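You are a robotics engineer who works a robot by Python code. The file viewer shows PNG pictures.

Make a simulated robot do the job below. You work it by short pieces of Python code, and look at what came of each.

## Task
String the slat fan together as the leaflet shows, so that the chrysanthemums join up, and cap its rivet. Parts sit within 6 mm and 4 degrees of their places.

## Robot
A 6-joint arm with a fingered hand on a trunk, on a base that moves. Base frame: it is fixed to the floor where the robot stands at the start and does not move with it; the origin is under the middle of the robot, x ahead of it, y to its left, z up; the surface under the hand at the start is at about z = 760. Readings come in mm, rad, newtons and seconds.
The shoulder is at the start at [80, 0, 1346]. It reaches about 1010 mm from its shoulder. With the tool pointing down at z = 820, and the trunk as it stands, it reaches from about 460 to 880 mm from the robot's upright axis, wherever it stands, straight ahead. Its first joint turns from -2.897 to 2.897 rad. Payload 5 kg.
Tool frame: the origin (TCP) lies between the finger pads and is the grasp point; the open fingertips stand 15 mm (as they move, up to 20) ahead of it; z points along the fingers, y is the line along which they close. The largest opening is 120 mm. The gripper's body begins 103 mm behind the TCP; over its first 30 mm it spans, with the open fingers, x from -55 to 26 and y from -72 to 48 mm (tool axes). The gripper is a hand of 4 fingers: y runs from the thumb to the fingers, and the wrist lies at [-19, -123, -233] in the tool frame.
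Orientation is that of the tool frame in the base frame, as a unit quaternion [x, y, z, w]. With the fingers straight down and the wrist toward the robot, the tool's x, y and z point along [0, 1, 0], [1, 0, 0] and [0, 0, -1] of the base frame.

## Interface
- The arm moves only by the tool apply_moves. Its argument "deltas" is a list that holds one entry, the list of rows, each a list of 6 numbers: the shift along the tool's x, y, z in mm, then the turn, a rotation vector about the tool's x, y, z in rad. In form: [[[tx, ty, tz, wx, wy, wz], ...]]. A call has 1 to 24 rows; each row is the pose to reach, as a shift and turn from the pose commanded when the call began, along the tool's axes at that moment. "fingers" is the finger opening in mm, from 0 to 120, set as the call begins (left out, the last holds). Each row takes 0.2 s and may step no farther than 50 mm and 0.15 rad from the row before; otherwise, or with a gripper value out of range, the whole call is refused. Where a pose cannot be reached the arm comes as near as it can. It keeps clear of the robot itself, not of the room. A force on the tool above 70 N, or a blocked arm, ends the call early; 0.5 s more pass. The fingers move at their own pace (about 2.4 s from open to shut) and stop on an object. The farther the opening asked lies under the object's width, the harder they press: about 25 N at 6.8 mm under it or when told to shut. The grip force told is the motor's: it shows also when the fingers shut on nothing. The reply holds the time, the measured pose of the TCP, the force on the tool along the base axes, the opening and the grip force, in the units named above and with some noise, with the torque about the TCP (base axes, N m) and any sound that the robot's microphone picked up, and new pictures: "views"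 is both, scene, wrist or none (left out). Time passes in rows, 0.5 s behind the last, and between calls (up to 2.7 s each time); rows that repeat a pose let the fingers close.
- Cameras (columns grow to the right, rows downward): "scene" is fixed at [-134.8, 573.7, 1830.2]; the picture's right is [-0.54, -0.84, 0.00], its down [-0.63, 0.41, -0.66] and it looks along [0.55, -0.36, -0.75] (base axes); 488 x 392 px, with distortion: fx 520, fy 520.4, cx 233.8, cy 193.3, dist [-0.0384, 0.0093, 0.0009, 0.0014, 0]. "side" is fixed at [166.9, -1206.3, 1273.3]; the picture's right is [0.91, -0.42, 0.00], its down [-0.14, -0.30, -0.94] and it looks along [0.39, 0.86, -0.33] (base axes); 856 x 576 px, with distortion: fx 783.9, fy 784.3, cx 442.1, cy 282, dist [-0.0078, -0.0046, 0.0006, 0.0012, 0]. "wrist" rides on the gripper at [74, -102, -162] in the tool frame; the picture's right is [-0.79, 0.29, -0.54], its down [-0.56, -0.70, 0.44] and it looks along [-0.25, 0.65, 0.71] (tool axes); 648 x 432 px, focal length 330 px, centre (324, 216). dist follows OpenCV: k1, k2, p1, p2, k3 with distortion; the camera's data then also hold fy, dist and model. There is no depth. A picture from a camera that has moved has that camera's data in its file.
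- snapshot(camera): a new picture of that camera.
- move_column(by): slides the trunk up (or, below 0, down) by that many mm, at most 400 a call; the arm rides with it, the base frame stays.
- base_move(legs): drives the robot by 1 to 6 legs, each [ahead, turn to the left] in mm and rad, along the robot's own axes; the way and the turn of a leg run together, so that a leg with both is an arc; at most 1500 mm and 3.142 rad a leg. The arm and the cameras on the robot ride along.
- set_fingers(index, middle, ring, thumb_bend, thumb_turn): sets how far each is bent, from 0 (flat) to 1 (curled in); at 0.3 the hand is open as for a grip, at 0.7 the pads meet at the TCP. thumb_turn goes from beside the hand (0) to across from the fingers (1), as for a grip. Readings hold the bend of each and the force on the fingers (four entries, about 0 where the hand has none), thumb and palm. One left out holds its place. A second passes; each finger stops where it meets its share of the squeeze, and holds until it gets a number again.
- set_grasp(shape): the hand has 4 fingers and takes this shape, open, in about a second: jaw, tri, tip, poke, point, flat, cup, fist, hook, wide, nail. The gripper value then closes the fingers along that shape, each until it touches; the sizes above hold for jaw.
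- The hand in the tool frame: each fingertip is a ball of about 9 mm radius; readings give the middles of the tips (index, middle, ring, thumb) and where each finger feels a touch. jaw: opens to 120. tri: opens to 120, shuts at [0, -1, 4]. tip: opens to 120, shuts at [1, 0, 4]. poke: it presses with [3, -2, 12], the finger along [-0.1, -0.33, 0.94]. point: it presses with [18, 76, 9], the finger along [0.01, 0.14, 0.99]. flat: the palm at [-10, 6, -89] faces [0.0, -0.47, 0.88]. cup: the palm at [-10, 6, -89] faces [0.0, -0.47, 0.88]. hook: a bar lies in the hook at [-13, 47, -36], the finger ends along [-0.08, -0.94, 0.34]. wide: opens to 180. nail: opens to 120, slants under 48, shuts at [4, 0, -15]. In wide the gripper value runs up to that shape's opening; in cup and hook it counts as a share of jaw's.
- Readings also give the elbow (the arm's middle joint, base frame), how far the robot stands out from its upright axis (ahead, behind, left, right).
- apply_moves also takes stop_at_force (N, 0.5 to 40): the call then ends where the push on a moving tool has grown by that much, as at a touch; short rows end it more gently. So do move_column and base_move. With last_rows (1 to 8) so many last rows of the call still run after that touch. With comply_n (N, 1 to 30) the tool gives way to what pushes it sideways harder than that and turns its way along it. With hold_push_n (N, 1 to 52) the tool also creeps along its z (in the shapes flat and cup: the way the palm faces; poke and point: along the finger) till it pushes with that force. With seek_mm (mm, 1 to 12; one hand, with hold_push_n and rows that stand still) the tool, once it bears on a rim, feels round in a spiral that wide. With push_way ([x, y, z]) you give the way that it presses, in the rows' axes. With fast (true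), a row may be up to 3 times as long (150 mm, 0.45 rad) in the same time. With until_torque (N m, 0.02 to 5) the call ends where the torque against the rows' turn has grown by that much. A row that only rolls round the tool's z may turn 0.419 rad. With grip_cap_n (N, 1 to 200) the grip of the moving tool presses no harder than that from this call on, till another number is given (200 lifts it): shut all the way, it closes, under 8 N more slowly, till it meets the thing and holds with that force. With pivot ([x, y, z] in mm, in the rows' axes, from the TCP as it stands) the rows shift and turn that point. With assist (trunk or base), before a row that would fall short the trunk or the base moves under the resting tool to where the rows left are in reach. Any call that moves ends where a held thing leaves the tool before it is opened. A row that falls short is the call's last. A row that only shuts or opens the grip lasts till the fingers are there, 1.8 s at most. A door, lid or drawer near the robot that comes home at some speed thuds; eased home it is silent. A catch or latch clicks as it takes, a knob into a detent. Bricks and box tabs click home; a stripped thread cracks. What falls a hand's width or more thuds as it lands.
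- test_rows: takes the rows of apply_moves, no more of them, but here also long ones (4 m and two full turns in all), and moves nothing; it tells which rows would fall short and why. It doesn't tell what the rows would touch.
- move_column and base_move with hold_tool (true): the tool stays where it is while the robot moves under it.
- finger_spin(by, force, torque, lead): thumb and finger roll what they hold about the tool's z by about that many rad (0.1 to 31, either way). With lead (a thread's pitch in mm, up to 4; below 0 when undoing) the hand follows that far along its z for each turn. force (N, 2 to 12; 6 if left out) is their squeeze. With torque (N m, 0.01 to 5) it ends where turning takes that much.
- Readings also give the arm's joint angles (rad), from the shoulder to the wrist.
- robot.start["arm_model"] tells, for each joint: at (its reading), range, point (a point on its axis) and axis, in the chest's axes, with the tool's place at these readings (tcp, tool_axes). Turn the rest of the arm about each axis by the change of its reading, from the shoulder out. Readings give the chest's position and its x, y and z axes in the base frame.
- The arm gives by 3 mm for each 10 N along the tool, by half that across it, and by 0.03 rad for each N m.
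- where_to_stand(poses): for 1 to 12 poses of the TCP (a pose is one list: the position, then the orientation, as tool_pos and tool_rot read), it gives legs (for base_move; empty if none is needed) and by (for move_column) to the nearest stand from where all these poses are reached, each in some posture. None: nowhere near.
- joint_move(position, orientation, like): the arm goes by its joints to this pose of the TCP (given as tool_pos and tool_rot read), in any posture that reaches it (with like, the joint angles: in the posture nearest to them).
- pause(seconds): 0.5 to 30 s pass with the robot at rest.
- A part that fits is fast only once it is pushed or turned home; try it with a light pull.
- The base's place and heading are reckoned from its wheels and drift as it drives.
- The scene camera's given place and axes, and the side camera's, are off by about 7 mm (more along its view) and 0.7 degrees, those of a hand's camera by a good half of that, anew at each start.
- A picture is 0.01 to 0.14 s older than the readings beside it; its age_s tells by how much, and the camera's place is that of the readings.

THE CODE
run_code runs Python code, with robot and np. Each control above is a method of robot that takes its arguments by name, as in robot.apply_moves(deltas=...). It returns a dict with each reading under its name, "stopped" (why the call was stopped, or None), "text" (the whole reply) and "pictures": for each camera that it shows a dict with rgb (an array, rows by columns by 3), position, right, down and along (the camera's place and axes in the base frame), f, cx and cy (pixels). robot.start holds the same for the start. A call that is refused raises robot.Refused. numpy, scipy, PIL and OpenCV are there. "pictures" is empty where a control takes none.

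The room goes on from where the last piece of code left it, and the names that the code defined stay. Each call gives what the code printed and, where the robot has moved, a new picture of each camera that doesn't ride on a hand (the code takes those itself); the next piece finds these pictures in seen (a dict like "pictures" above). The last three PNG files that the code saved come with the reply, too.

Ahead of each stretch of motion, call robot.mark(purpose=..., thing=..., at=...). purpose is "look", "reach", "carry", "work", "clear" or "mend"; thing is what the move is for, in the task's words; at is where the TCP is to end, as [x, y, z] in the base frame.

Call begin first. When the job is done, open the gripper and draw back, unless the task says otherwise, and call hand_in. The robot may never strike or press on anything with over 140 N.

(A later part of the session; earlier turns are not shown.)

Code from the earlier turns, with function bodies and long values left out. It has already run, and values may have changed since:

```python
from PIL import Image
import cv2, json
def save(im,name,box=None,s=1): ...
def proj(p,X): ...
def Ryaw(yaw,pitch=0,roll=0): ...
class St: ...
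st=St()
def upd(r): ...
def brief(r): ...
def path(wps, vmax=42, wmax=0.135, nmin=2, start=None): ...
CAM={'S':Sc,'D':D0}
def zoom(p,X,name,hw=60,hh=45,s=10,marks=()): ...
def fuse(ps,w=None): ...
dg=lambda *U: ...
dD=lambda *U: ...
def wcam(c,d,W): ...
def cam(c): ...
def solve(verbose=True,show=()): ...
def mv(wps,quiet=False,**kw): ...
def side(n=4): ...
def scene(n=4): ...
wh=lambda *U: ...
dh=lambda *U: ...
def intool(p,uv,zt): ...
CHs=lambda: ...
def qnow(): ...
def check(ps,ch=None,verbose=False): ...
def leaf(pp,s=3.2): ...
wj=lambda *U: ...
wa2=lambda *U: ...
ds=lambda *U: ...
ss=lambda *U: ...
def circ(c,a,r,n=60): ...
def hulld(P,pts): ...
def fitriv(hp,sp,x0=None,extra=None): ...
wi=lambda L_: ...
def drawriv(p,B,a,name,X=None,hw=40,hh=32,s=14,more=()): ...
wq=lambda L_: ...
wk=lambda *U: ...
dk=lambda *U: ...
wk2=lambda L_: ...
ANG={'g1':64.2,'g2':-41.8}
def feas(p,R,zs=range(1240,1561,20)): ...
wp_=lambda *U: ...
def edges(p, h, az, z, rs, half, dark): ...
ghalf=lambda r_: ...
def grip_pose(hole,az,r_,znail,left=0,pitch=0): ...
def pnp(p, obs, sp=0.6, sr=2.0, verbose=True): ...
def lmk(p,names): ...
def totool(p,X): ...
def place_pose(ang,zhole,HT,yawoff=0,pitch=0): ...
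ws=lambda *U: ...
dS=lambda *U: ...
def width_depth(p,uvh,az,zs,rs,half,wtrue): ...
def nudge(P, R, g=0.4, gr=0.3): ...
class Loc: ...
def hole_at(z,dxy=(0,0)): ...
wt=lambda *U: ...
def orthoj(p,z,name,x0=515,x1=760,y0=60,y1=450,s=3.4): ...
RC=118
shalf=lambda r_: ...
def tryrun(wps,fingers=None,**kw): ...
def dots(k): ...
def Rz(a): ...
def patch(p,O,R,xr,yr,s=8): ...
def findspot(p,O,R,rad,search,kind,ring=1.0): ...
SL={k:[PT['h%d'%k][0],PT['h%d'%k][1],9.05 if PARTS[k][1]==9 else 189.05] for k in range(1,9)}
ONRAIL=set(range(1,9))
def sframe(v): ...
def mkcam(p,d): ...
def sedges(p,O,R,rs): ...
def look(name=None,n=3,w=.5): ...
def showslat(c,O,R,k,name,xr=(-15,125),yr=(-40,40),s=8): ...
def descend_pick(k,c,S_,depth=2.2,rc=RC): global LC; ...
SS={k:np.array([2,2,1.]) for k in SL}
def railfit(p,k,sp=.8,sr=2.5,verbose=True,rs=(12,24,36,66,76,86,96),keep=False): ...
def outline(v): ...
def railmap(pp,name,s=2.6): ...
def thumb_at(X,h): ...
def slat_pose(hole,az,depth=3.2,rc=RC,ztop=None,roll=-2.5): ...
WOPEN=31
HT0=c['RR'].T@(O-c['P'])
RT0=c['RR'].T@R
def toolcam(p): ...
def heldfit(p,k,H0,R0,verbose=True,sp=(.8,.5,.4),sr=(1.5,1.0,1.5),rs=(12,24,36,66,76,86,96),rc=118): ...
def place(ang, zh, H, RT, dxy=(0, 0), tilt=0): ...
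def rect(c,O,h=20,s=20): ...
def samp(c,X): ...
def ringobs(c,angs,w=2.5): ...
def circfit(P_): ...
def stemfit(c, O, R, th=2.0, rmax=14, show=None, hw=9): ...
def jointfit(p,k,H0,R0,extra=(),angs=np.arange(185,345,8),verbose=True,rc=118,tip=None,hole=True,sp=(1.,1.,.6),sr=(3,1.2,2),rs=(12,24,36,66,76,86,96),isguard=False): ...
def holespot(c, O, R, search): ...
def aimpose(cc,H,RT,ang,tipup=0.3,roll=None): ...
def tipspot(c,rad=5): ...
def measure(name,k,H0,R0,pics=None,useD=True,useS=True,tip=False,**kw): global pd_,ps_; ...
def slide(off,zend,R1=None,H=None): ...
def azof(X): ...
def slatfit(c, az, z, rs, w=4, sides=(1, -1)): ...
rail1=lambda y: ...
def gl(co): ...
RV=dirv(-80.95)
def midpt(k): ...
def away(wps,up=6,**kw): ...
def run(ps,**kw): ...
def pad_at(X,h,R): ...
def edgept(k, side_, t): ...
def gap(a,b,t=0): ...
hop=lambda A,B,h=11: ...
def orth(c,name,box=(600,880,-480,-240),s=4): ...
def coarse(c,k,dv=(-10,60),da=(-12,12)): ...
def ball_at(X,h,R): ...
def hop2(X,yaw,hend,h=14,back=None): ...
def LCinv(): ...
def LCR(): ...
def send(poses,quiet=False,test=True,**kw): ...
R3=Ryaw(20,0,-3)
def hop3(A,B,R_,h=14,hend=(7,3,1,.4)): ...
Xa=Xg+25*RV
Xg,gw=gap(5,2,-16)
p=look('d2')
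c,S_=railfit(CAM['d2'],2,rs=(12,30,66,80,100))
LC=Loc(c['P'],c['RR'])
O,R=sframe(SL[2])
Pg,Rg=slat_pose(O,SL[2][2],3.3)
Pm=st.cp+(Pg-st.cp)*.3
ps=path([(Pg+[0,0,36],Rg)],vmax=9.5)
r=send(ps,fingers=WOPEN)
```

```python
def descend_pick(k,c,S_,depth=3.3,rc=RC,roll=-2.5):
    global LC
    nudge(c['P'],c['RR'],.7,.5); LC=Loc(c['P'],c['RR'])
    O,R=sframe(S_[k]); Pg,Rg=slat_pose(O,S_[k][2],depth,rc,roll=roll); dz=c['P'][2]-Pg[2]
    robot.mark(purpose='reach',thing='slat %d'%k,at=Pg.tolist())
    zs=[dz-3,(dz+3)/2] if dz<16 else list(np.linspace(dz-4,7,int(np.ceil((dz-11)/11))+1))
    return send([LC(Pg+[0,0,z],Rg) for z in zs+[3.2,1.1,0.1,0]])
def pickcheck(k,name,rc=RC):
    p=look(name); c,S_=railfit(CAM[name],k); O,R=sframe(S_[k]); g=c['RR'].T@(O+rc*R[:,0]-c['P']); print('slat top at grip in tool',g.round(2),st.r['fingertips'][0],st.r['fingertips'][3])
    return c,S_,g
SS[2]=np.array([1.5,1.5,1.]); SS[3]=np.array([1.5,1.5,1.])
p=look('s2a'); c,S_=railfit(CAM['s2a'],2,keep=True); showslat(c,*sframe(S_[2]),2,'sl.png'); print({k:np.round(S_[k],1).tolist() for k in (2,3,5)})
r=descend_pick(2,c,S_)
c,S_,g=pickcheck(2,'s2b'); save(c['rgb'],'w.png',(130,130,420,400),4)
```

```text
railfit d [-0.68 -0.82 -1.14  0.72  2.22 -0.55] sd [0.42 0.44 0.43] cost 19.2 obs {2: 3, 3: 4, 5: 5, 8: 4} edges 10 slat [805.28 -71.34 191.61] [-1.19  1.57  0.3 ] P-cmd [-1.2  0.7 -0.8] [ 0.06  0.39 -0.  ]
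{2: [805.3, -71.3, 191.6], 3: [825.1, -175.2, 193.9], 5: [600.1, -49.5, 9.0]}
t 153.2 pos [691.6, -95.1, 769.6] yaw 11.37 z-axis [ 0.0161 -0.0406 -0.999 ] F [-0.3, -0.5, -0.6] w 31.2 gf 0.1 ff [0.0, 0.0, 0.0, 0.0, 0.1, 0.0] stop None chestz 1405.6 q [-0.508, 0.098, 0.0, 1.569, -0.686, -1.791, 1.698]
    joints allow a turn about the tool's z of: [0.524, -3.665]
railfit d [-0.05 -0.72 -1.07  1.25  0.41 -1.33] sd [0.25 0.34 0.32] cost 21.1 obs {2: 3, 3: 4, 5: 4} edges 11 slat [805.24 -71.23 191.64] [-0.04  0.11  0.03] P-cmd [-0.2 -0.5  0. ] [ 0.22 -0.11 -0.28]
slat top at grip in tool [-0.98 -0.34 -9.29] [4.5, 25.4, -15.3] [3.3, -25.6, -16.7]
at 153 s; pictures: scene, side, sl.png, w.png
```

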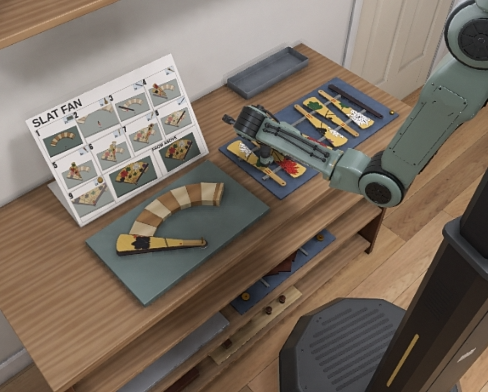

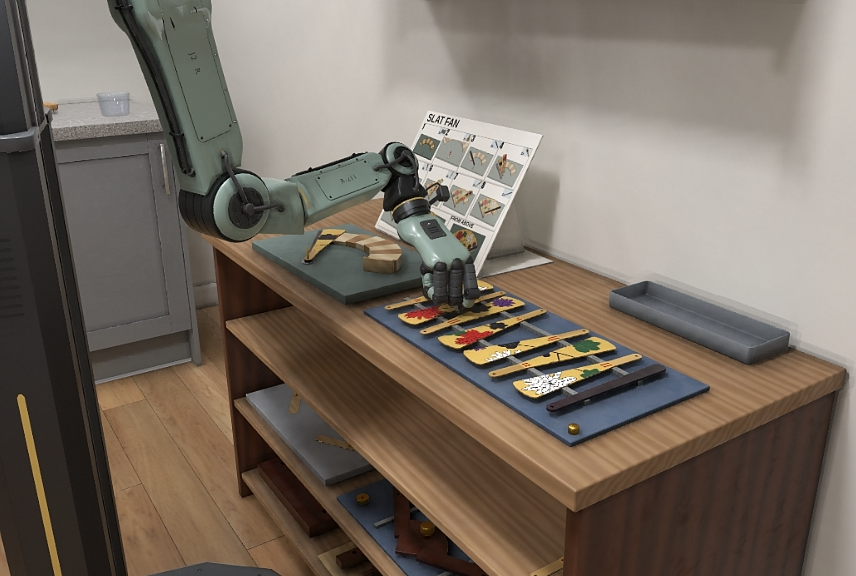

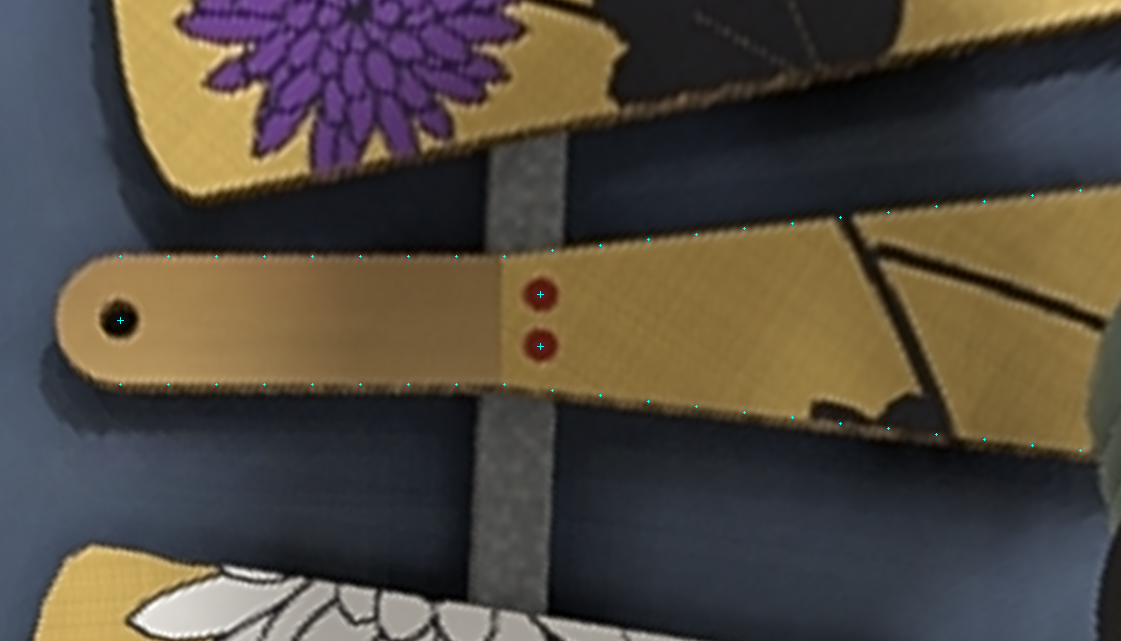

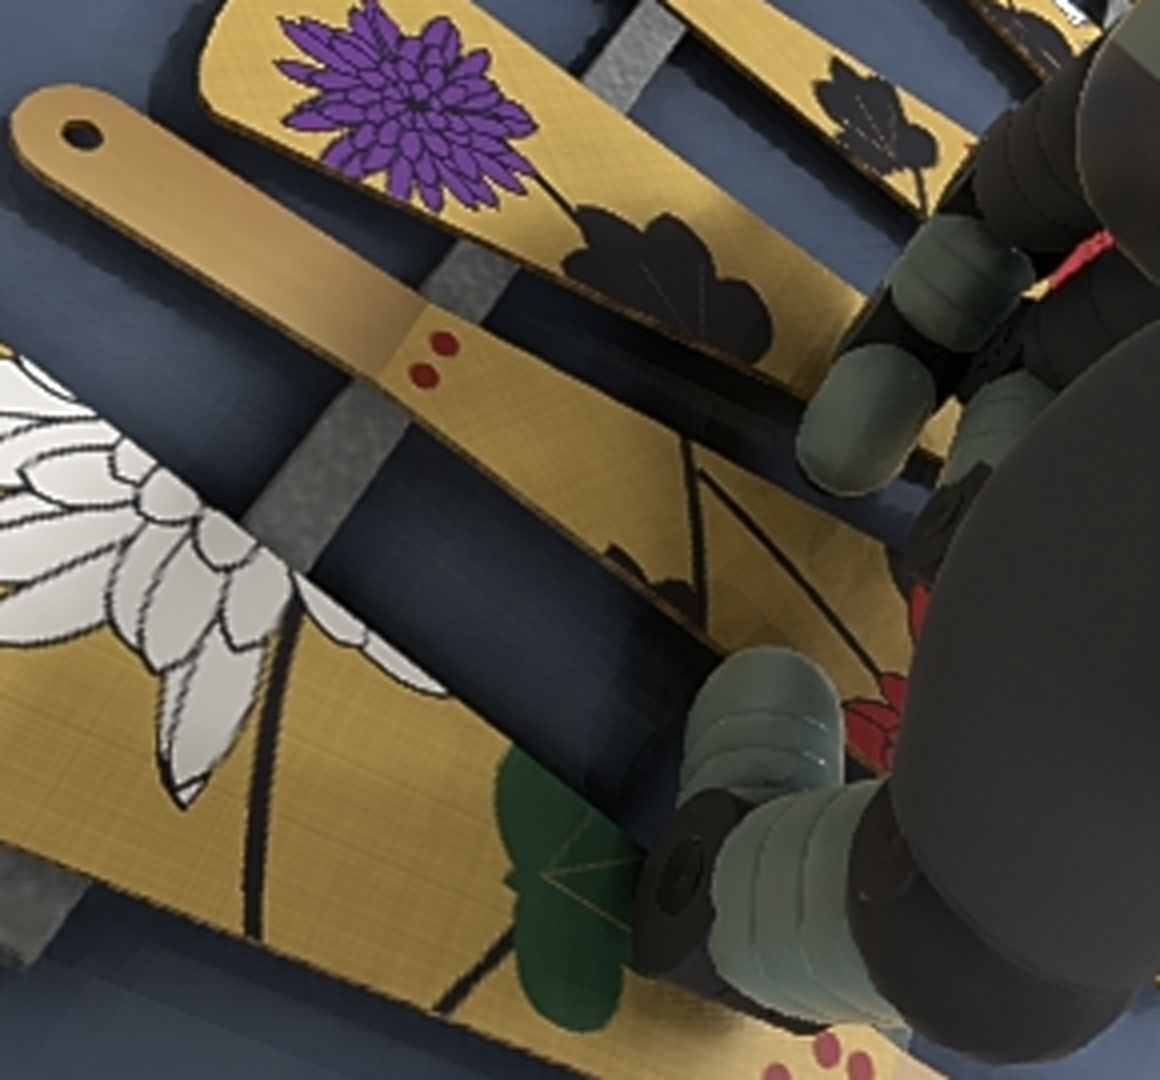

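```python
def grab(k,rc=RC,wexp=24.4):
    global HT0,RT0,c,S_
    r=send([(st.cp,st.cR)],fingers=0,grip_cap_n=8); ff=r['finger forces']
    p=look('s%dc'%k); c,S_=railfit(CAM['s%dc'%k],k); O,R=sframe(S_[k]); HT0=c['RR'].T@(O-c['P']); RT0=c['RR'].T@R; print('hole in tool',HT0.round(2),proj(c,O).round(1))
    if not(abs(r['gripper_width']-wexp)<2.2 and ff[0]>2.5 and ff[4]>2.5): print('GRIP ODD'); save(p['rgb'],'w.png',(130,130,420,400),4); return False
    robot.mark(purpose='carry',thing='slat %d'%k,at=place(ANG[k]+.5,787.5+2*k+1,HT0,RT0)[0].tolist())
    Pa=st.cp.copy(); Ra=st.cR.copy(); r=send([(Pa+[0,0,z],Ra) for z in (2,7,15,23,28)]); ONRAIL.discard(k)
    p=look('s%dd'%k); save(p['rgb'],'w.png',None,2); return True
if grab(2): Hb,Rb,_=heldfit(CAM['s2d'],2,HT0,RT0)
```

```text
t 154.3 pos [691.5, -95.0, 769.7] yaw 11.37 z-axis [ 0.0161 -0.0406 -0.999 ] F [-0.4, 0.2, 0.5] w 24.1 gf 5.9 ff [0.8, 0.1, 0.0, 0.1, 0.5, 0.0] stop None chestz 1405.5 q [-0.508, 0.098, 0.0, 1.569, -0.686, -1.791, 1.698]
    mean force: [-0.32, 0.13, 0.96]
    touch: [[8.8, 13.5, -7.1], -, -, [-1.7, -13.6, -8.7]]
    joints allow a turn about the tool's z of: [0.524, -3.665]
railfit d [ 0.   -0.77 -0.66  1.26 -0.54 -2.71] sd [0.25 0.34 0.32] cost 17.5 obs {2: 3, 3: 4, 5: 5} edges 10 slat [805.15 -71.35 192.01] [-0.13 -0.01  0.4 ] P-cmd [-0.3 -0.5  0.5] [ 0.2  -0.19 -0.37]
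hole in tool [116.96  -1.06  -8.  ] [150.  164.3]
GRIP ODD
at 154 s; pictures: scene, side, w.png
```

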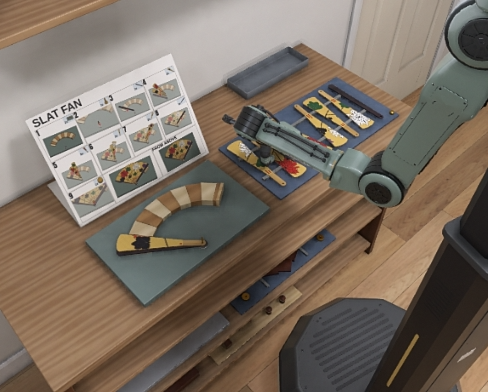

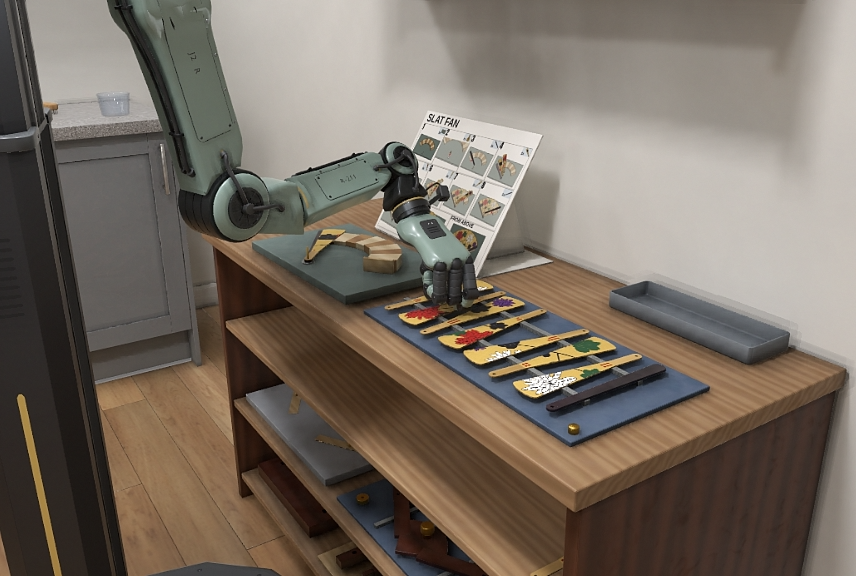

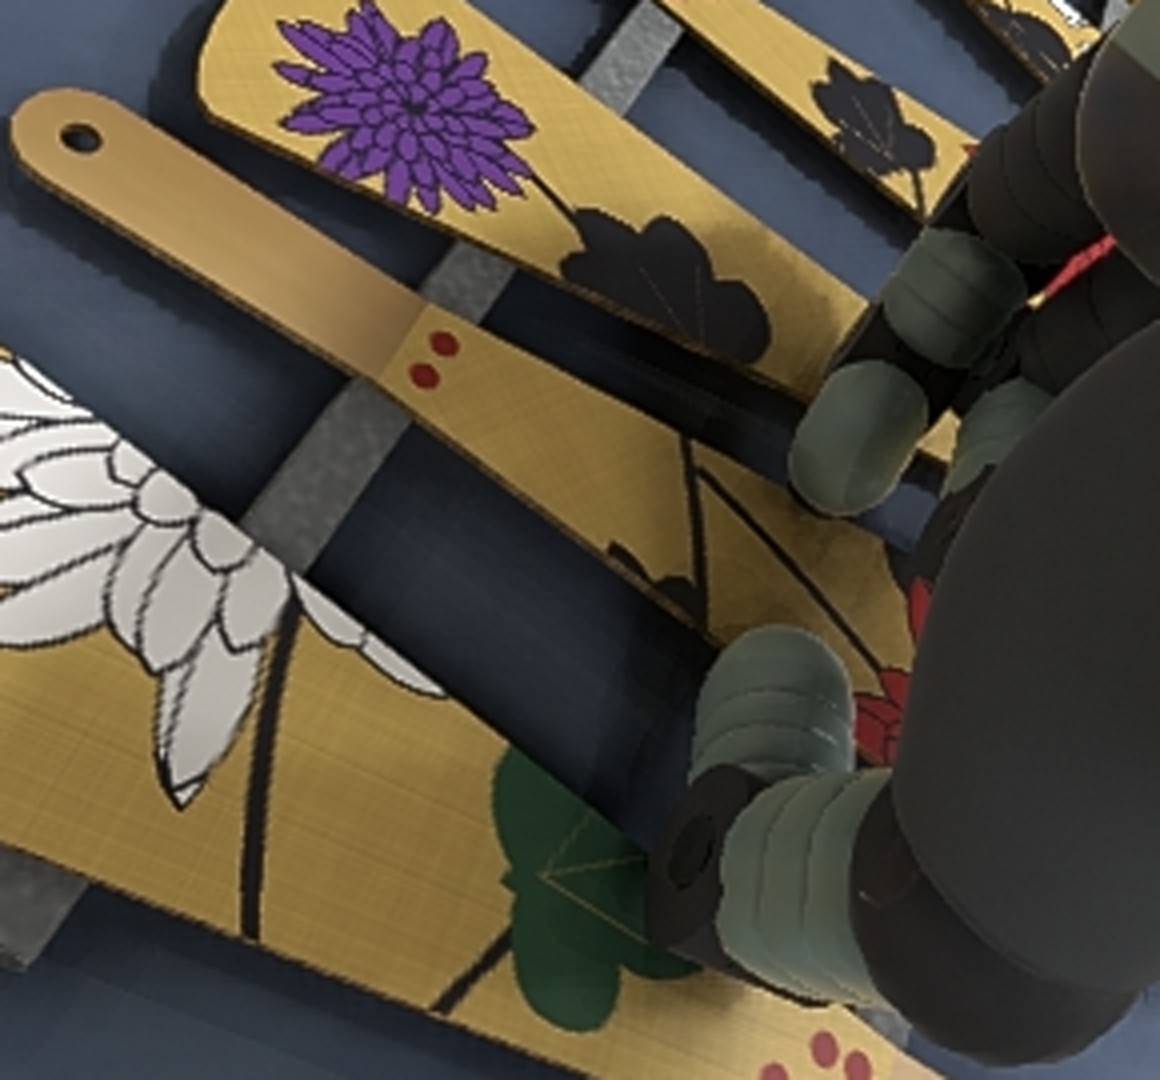

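```python
r=upd(robot.pause(seconds=0.5)); brief(r); print(r['fingertips'])
p=look('s2c2'); pd_=side(6)
Image.fromarray(np.hstack([cv2.resize(CAM[n_]['rgb'][220:330,285:375],None,fx=7,fy=7,interpolation=cv2.INTER_CUBIC) for n_ in ('s1d','s2c','s2c2')])).save('w.png')
```

```text
t 154.8 pos [691.5, -95.1, 769.1] yaw 11.37 z-axis [ 0.0161 -0.0406 -0.999 ] F [0.5, -0.1, -0.4] w 17.5 gf 8.3 ff [0.2, 0.1, 0.0, 0.0, 0.0, 0.0] stop None chestz 1405.5 q [-0.508, 0.098, 0.0, 1.567, -0.686, -1.789, 1.698]
    mean force: [-0.06, -0.12, 0.56]
[[4.7, 14.0, -16.8], [-10.8, -4.0, -66.5], [-33.3, -6.1, -75.2], [3.6, -16.0, -18.0]]
at 155 s; pictures: scene, side, w.png
```

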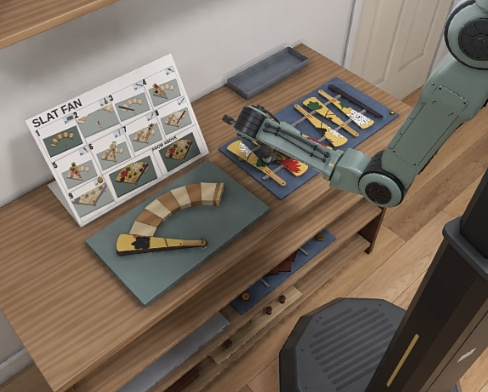

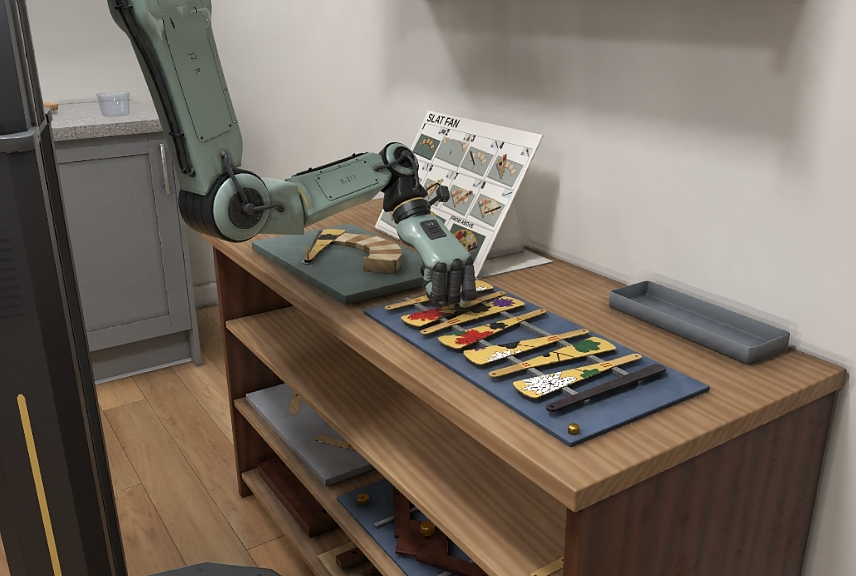

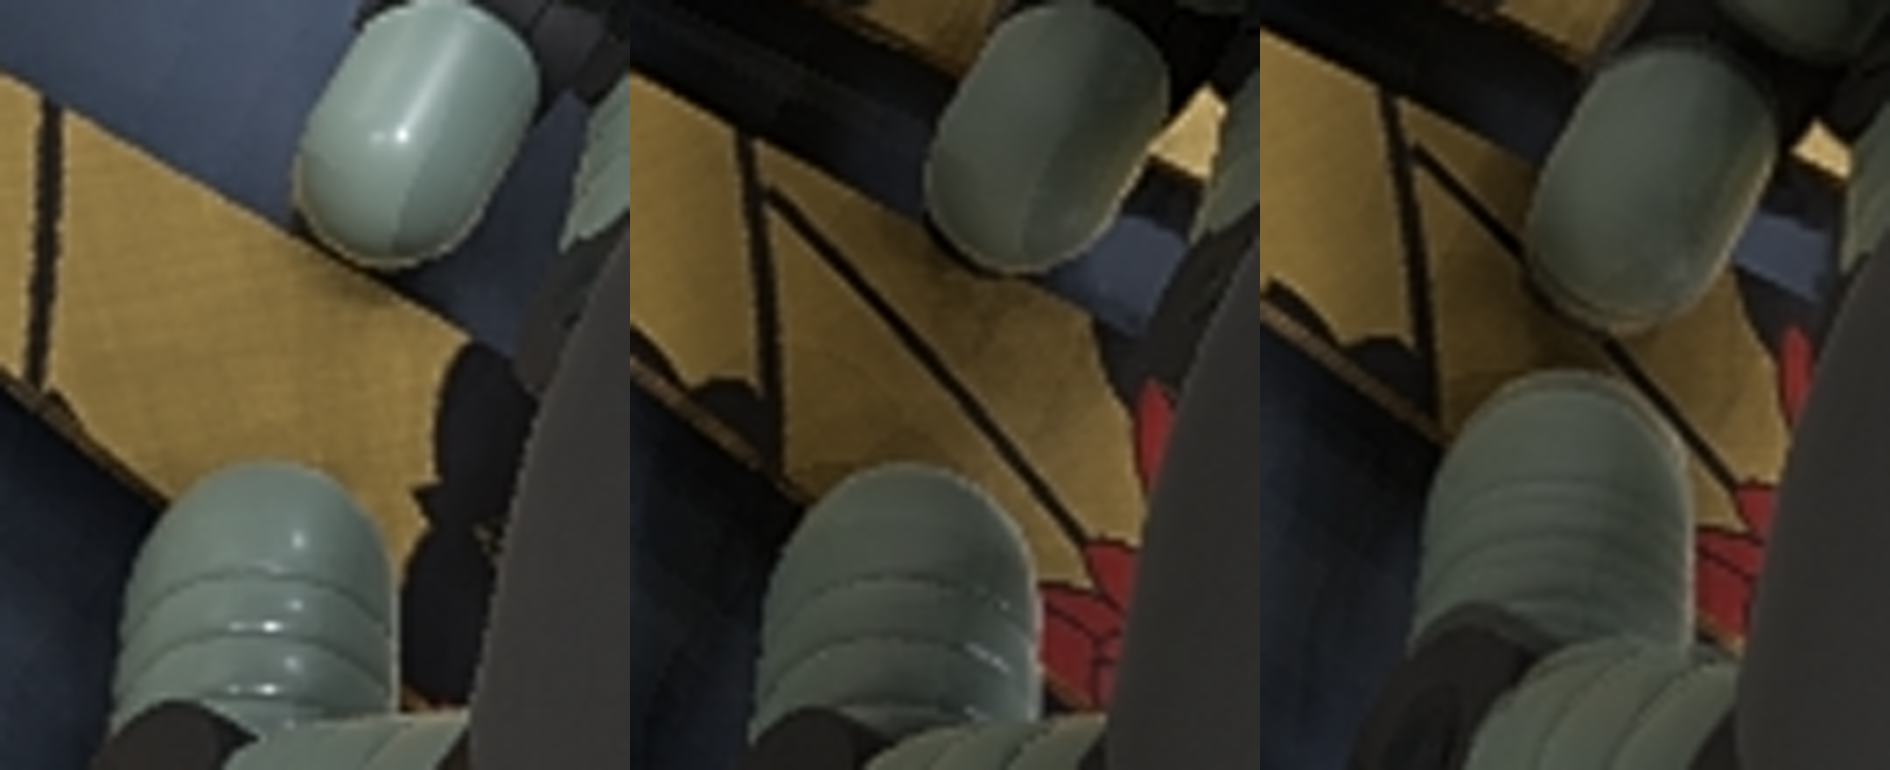

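```python
SL[2]=coarse(look('s2c2'),2,(-3,10),(-5,5)); SS[2]=np.array([1.5,1.5,1.])
c,S_=railfit(CAM['s2c2'],2); SL[2]=list(S_[2]); O,R=sframe(S_[2]); print('grip in tool',c['RR'].T@(O+118*R[:,0]-c['P']))
SL[8]=coarse(c,8,(-4,4),(-3,3)); orth(c,'z.png',(580,860,-240,0))
print([gap(a_,b_,t)[1].round(1) for a_,b_ in ((5,2),(2,8)) for t in (-15,-5)], st.cp, c['P'])
pd_=side(8); zoom(pd_,c['P']+[0,0,15],'z2.png',45,30,18)
```

```text
slat 2 shift 5.4 turn 2.6 score 0.50
railfit d [-0.41 -0.38 -1.26  1.3   1.   -0.88] sd [0.31 0.37 0.33] cost 18.8 obs {2: 3, 3: 4, 5: 5} edges 11 slat [805.09 -71.35 194.51] [0.08 0.46 0.3 ] P-cmd [-0.3 -0.7 -0.6] [ 0.21 -0.12 -0.25]
grip in tool [-0.8389543   5.49735132 -9.67322726]
slat 8 shift 0.2 turn -1.0 score 0.45
[np.float64(37.0), np.float64(36.0), np.float64(14.7), np.float64(14.4)] [691.03493563 -95.05824589 769.02543427] [690.73469412 -95.74035405 768.41096831]
z2.png box (403, 275) s 18
at 155 s; pictures: z.png, z2.png
```

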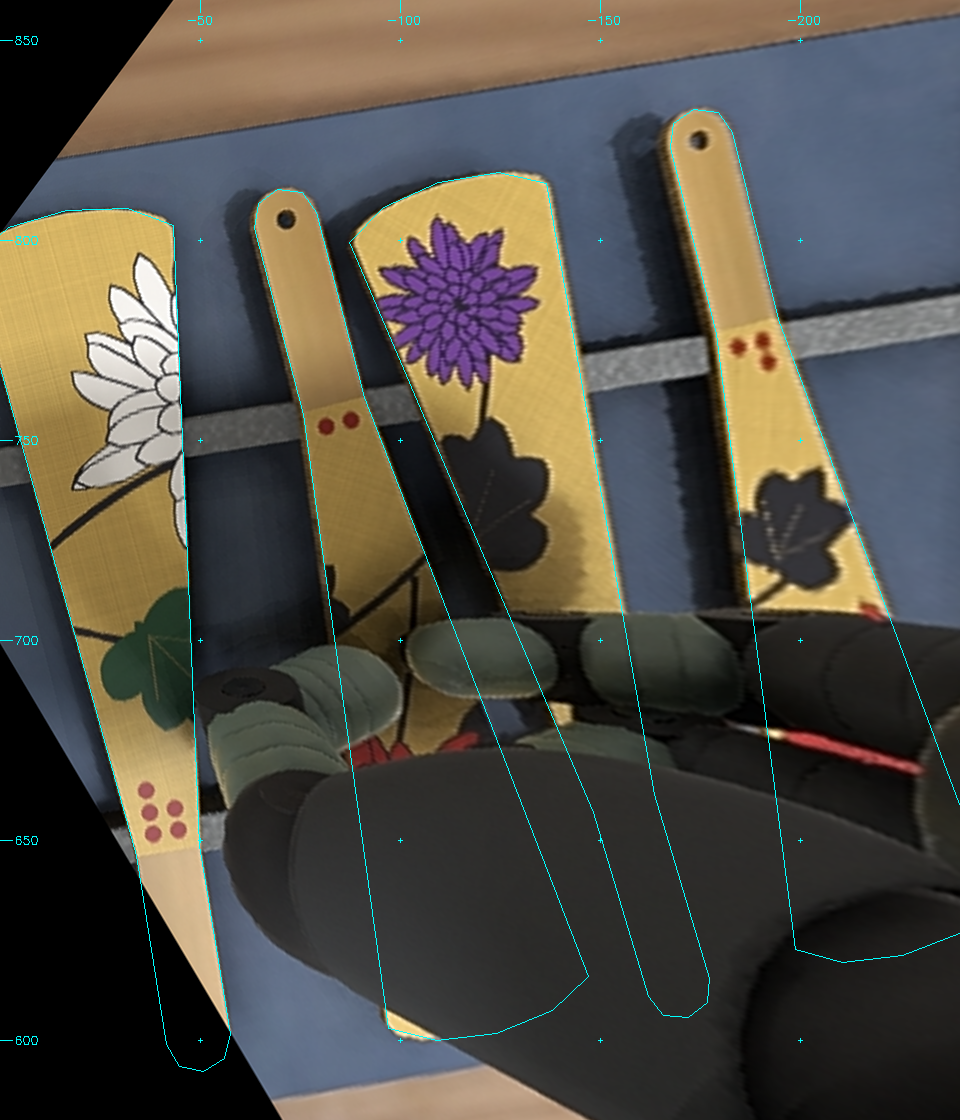

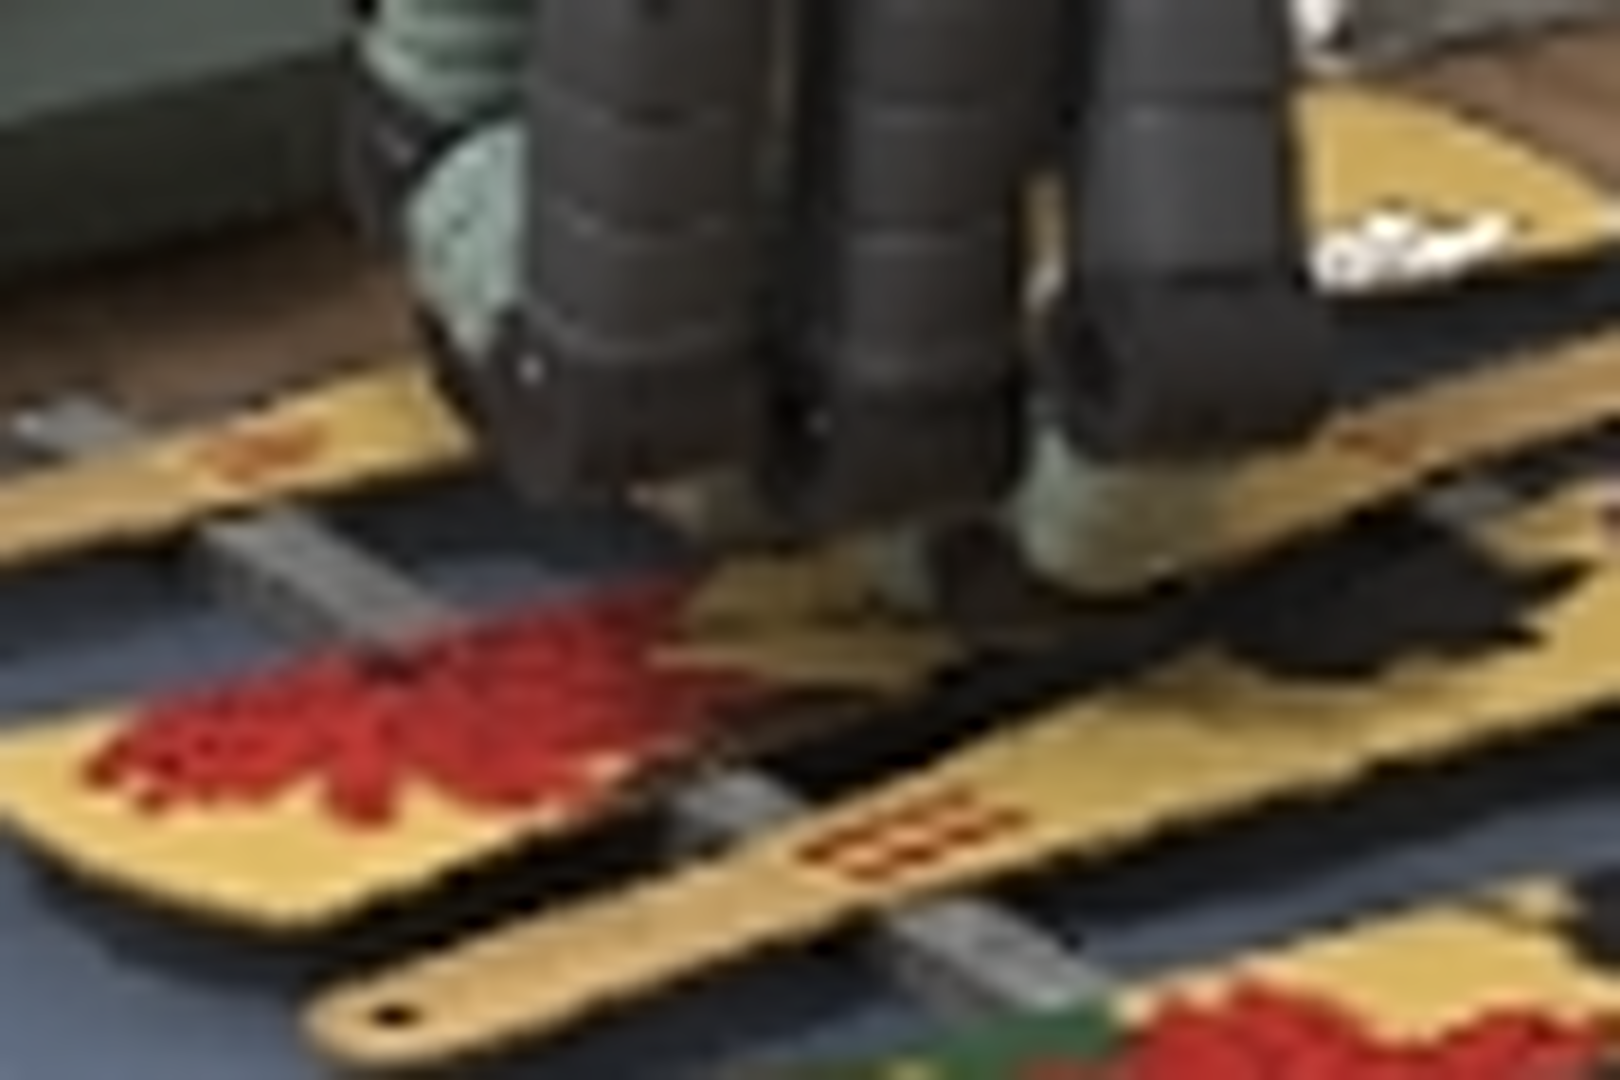

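```python
nudge(c['P'],c['RR'],.6,.4); LC=Loc(c['P'],c['RR'])
O,R=sframe(SL[2]); Pg,Rg=slat_pose(O,SL[2][2],5.4); Y=Rg[:,1]*[1,1,0]
robot.mark(purpose='mend',thing='slat 2 (grip anew, deeper)',at=(Pg-8*Y).tolist())
Pa=st.cp.copy(); A=LC(Pg-1.2*Y+[0,0,7],Rg)
r=send([(Pa+[0,0,3.5],st.cR),((Pa+A[0])/2+[0,0,3.5],A[1]),A,A],fingers=31); print(r['fingertips'])
p=look('s2e'); c,S_=railfit(CAM['s2e'],2); O,R=sframe(S_[2]); print('grip in tool',c['RR'].T@(O+118*R[:,0]-c['P']))
save(p['rgb'],'w.png',(130,130,420,400),4)
```

```text
t 156.2 pos [693.0, -98.3, 774.5] yaw 14.59 z-axis [ 0.0135 -0.0426 -0.999 ] F [-0.4, 0.2, -0.7] w 32.6 gf 0.1 ff [0.0, 0.1, 0.0, 0.1, 0.1, 0.0] stop None chestz 1405.5 q [-0.501, 0.08, 0.0, 1.604, -0.695, -1.768, 1.634]
    joints allow a turn about the tool's z of: [0.524, -3.491]
[[3.0, 24.8, -15.2], [-10.7, -3.9, -56.0], [-32.8, -7.4, -64.7], [2.9, -25.7, -17.4]]
railfit d [-0.37 -0.81 -0.61  0.83  0.32 -0.57] sd [0.31 0.38 0.34] cost 15.3 obs {2: 3, 3: 4, 5: 3} edges 10 slat [805.12 -71.22 194.57] [0.02 0.13 0.07] P-cmd [ 0.2 -0.4  0.2] [ 0.05 -0.16 -0.1 ]
grip in tool [-1.21199332  1.22921288 -4.0688054 ]
at 156 s; pictures: scene, side, w.png
```

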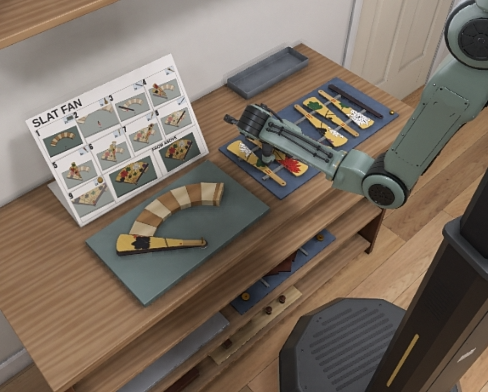

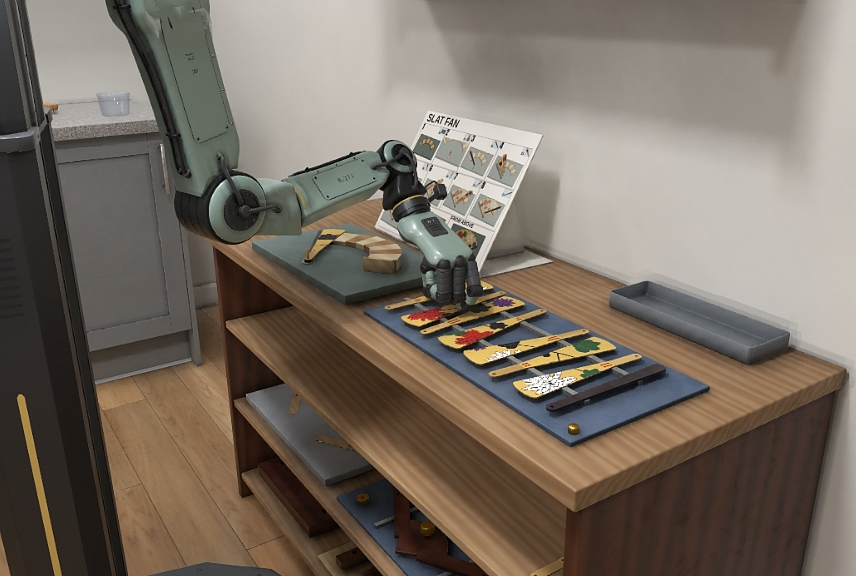

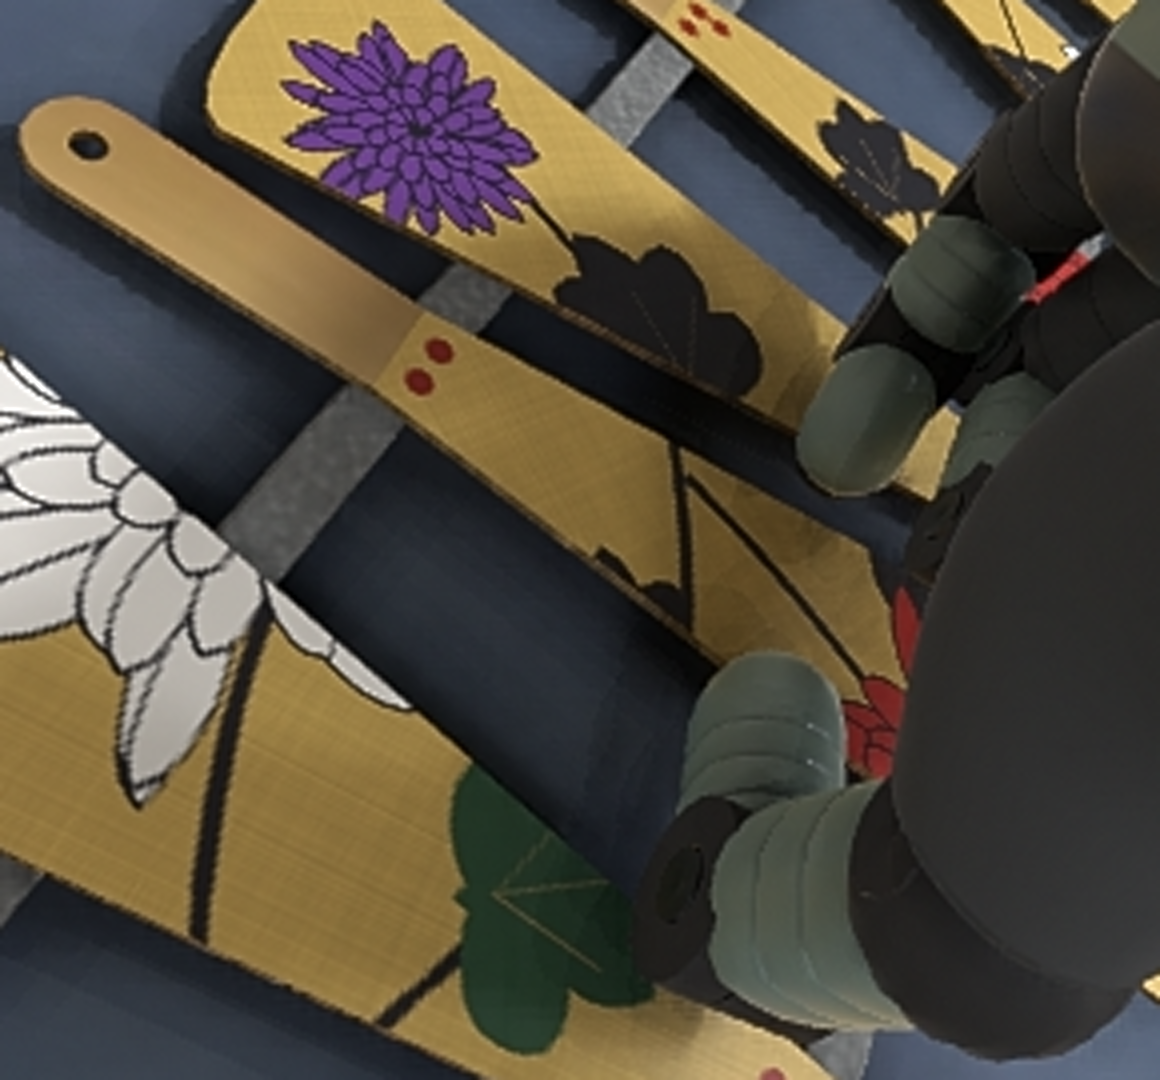

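```python
Pa=st.cp.copy(); Ra=st.cR.copy(); Y=Ra[:,1]*[1,1,0]
r=send([(Pa-d*Y-[0,0,z],Ra) for d,z in ((0,3.5),(0,6),(0,6.8),(2,7),(5,7.3),(7,7.6))]); print(r['fingertips'])
SL[2]=coarse(look('s2f'),2,(-9,3),(-6,6)); c,S_,g=pickcheck(2,'s2f'); save(c['rgb'],'w.png',(130,130,420,400),4)
```

```text
t 157.9 pos [691.5, -92.9, 767.5] yaw 14.59 z-axis [ 0.0135 -0.0426 -0.999 ] F [0.5, 0.1, 1.6] w 31.3 gf 0.1 ff [0.0, 0.1, 0.0, 0.1, 1.9, 0.0] stop None chestz 1405.6 q [-0.518, 0.084, 0.0, 1.58, -0.691, -1.761, 1.662]
    touch: [-, -, -, [1.4, -45.8, -12.4]]
    joints allow a turn about the tool's z of: [0.524, -3.665]
[[3.0, 24.8, -15.2], [-10.7, -3.9, -56.0], [-32.8, -7.4, -64.7], [1.3, -25.9, -17.0]]
slat 2 shift -7.6 turn 0.8 score 0.58
railfit d [-0.4  -1.68 -0.44  1.16  0.71 -0.03] sd [0.32 0.5  0.35] cost 15.4 obs {2: 3, 3: 4, 5: 1} edges 8 slat [802.47 -64.28 195.51] [-1.03 -1.92  0.21] P-cmd [ 0.3 -1.3  0.8] [ 0.19 -0.17 -0.06]
slat top at grip in tool [ -1.83   2.16 -11.11] [3.0, 24.8, -15.2] [1.3, -25.9, -17.0]
at 158 s; pictures: scene, side, w.png
```

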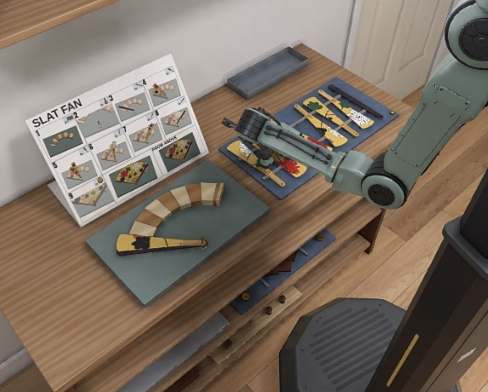

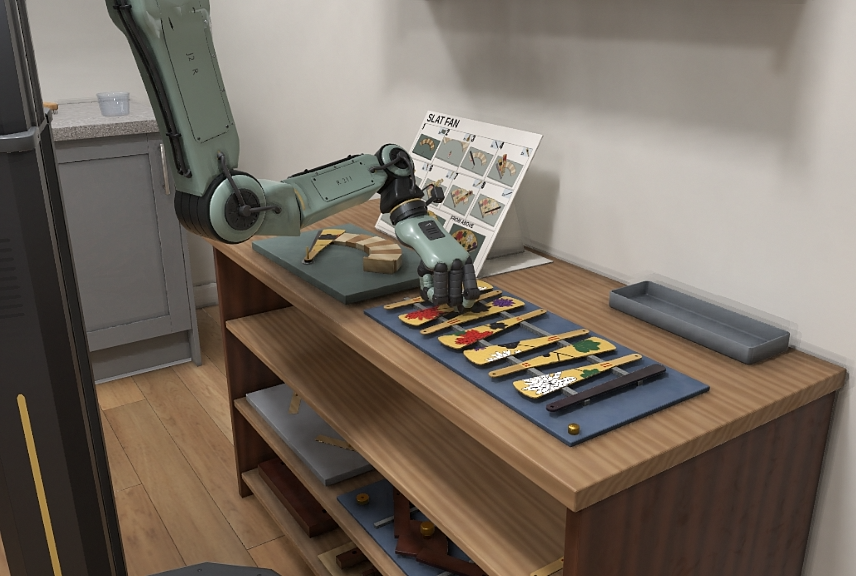

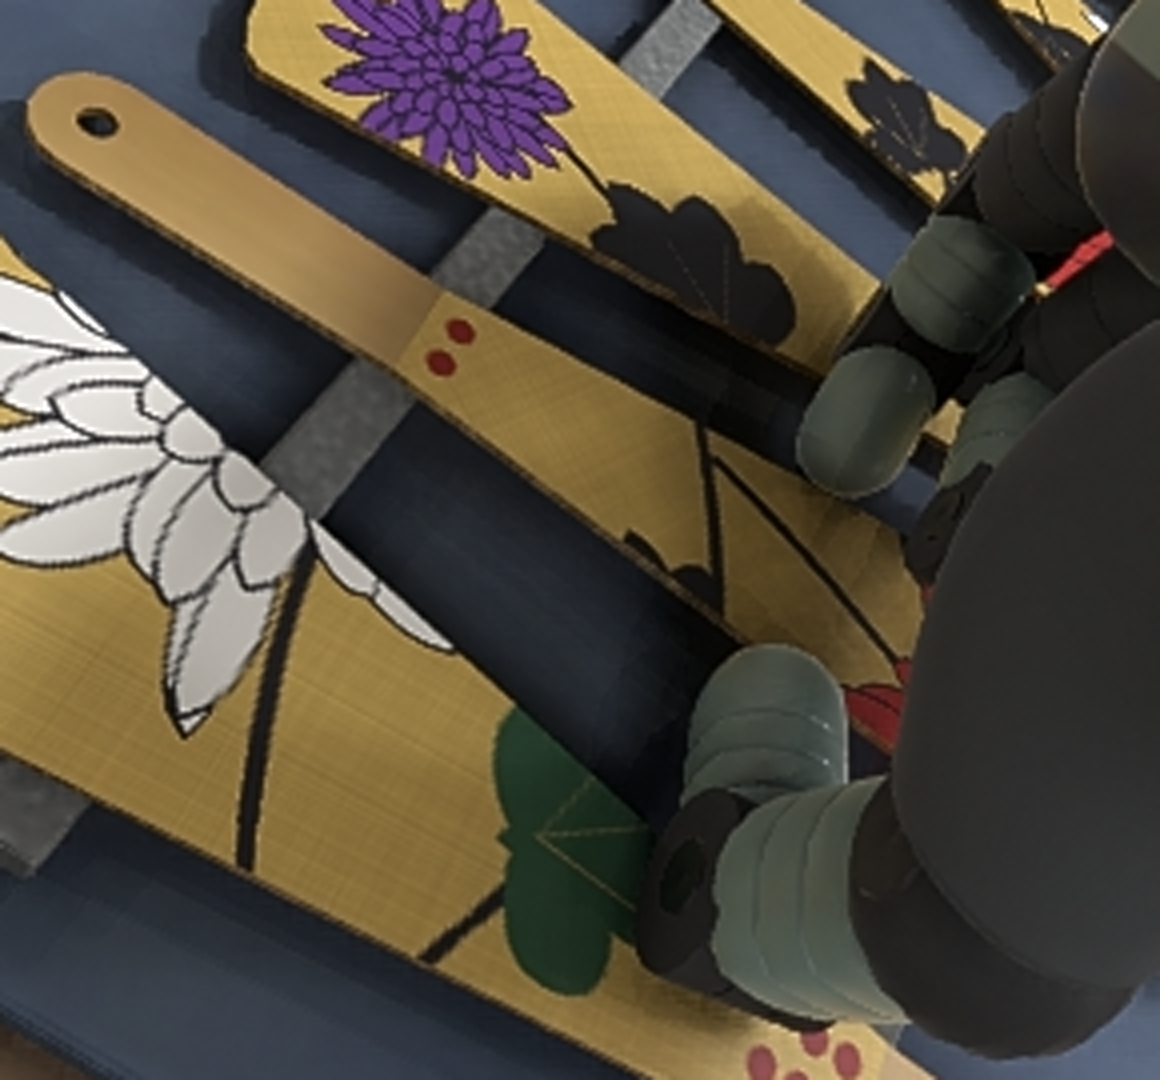

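```python
SL[2]=list(S_[2]); SS[5]=np.array([1.5,2,1.])
if grab(2): Hb,Rb,_=heldfit(CAM['s2d'],2,HT0,RT0)
print(st.r['fingertips'])
```

```text
t 159.0 pos [691.3, -92.7, 767.9] yaw 14.71 z-axis [ 0.0155 -0.0423 -0.999 ] F [-1.8, 0.3, 1.8] w 23.6 gf 5.3 ff [6.1, 0.0, 0.0, 0.0, 6.4, 0.0] stop None chestz 1405.6 q [-0.518, 0.084, 0.0, 1.581, -0.691, -1.763, 1.662]
    mean force: [-0.02, 0.26, 1.13]
    touch: [[2.2, 14.6, -8.5], -, -, [5.2, -16.0, -8.7]]
    joints allow a turn about the tool's z of: [0.524, -3.665]
railfit d [-0.64 -0.19 -0.19  0.19 -0.39 -1.11] sd [0.47 0.62 0.46] cost 1.0 obs {2: 1, 3: 4} edges 0 slat [802.65 -64.83 195.74] [ 0.17 -0.55  0.23] P-cmd [-0.1  0.3  1.3] [ 0.11 -0.28 -0.07]
hole in tool [116.17   2.48 -10.15] [156.4 158.8]
t 160.4 pos [690.5, -92.2, 797.0] yaw 14.60 z-axis [ 0.0155 -0.0423 -0.999 ] F [0.2, -0.1, -0.4] w 23.2 gf 4.6 ff [7.7, 0.0, 0.0, 0.0, 6.5, 0.1] stop None chestz 1405.5 q [-0.52, 0.084, 0.0, 1.66, -0.703, -1.824, 1.611]
    touch: [[1.9, 15.2, -8.1], -, -, [4.6, -16.1, -8.2]]
    joints allow a turn about the tool's z of: [0.349, -3.316]
heldfit [-0.35 -5.87 -0.34  5.66  1.9   0.48] cost 49.5 n 3 9 hole [116.32  -4.41 -13.98] px [148.85 162.37]
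[[4.0, 21.1, -14.5], [-11.4, -4.1, -62.6], [-32.6, -6.9, -73.4], [3.6, -21.7, -17.5]]
at 160 s; pictures: scene, side, w.png
```

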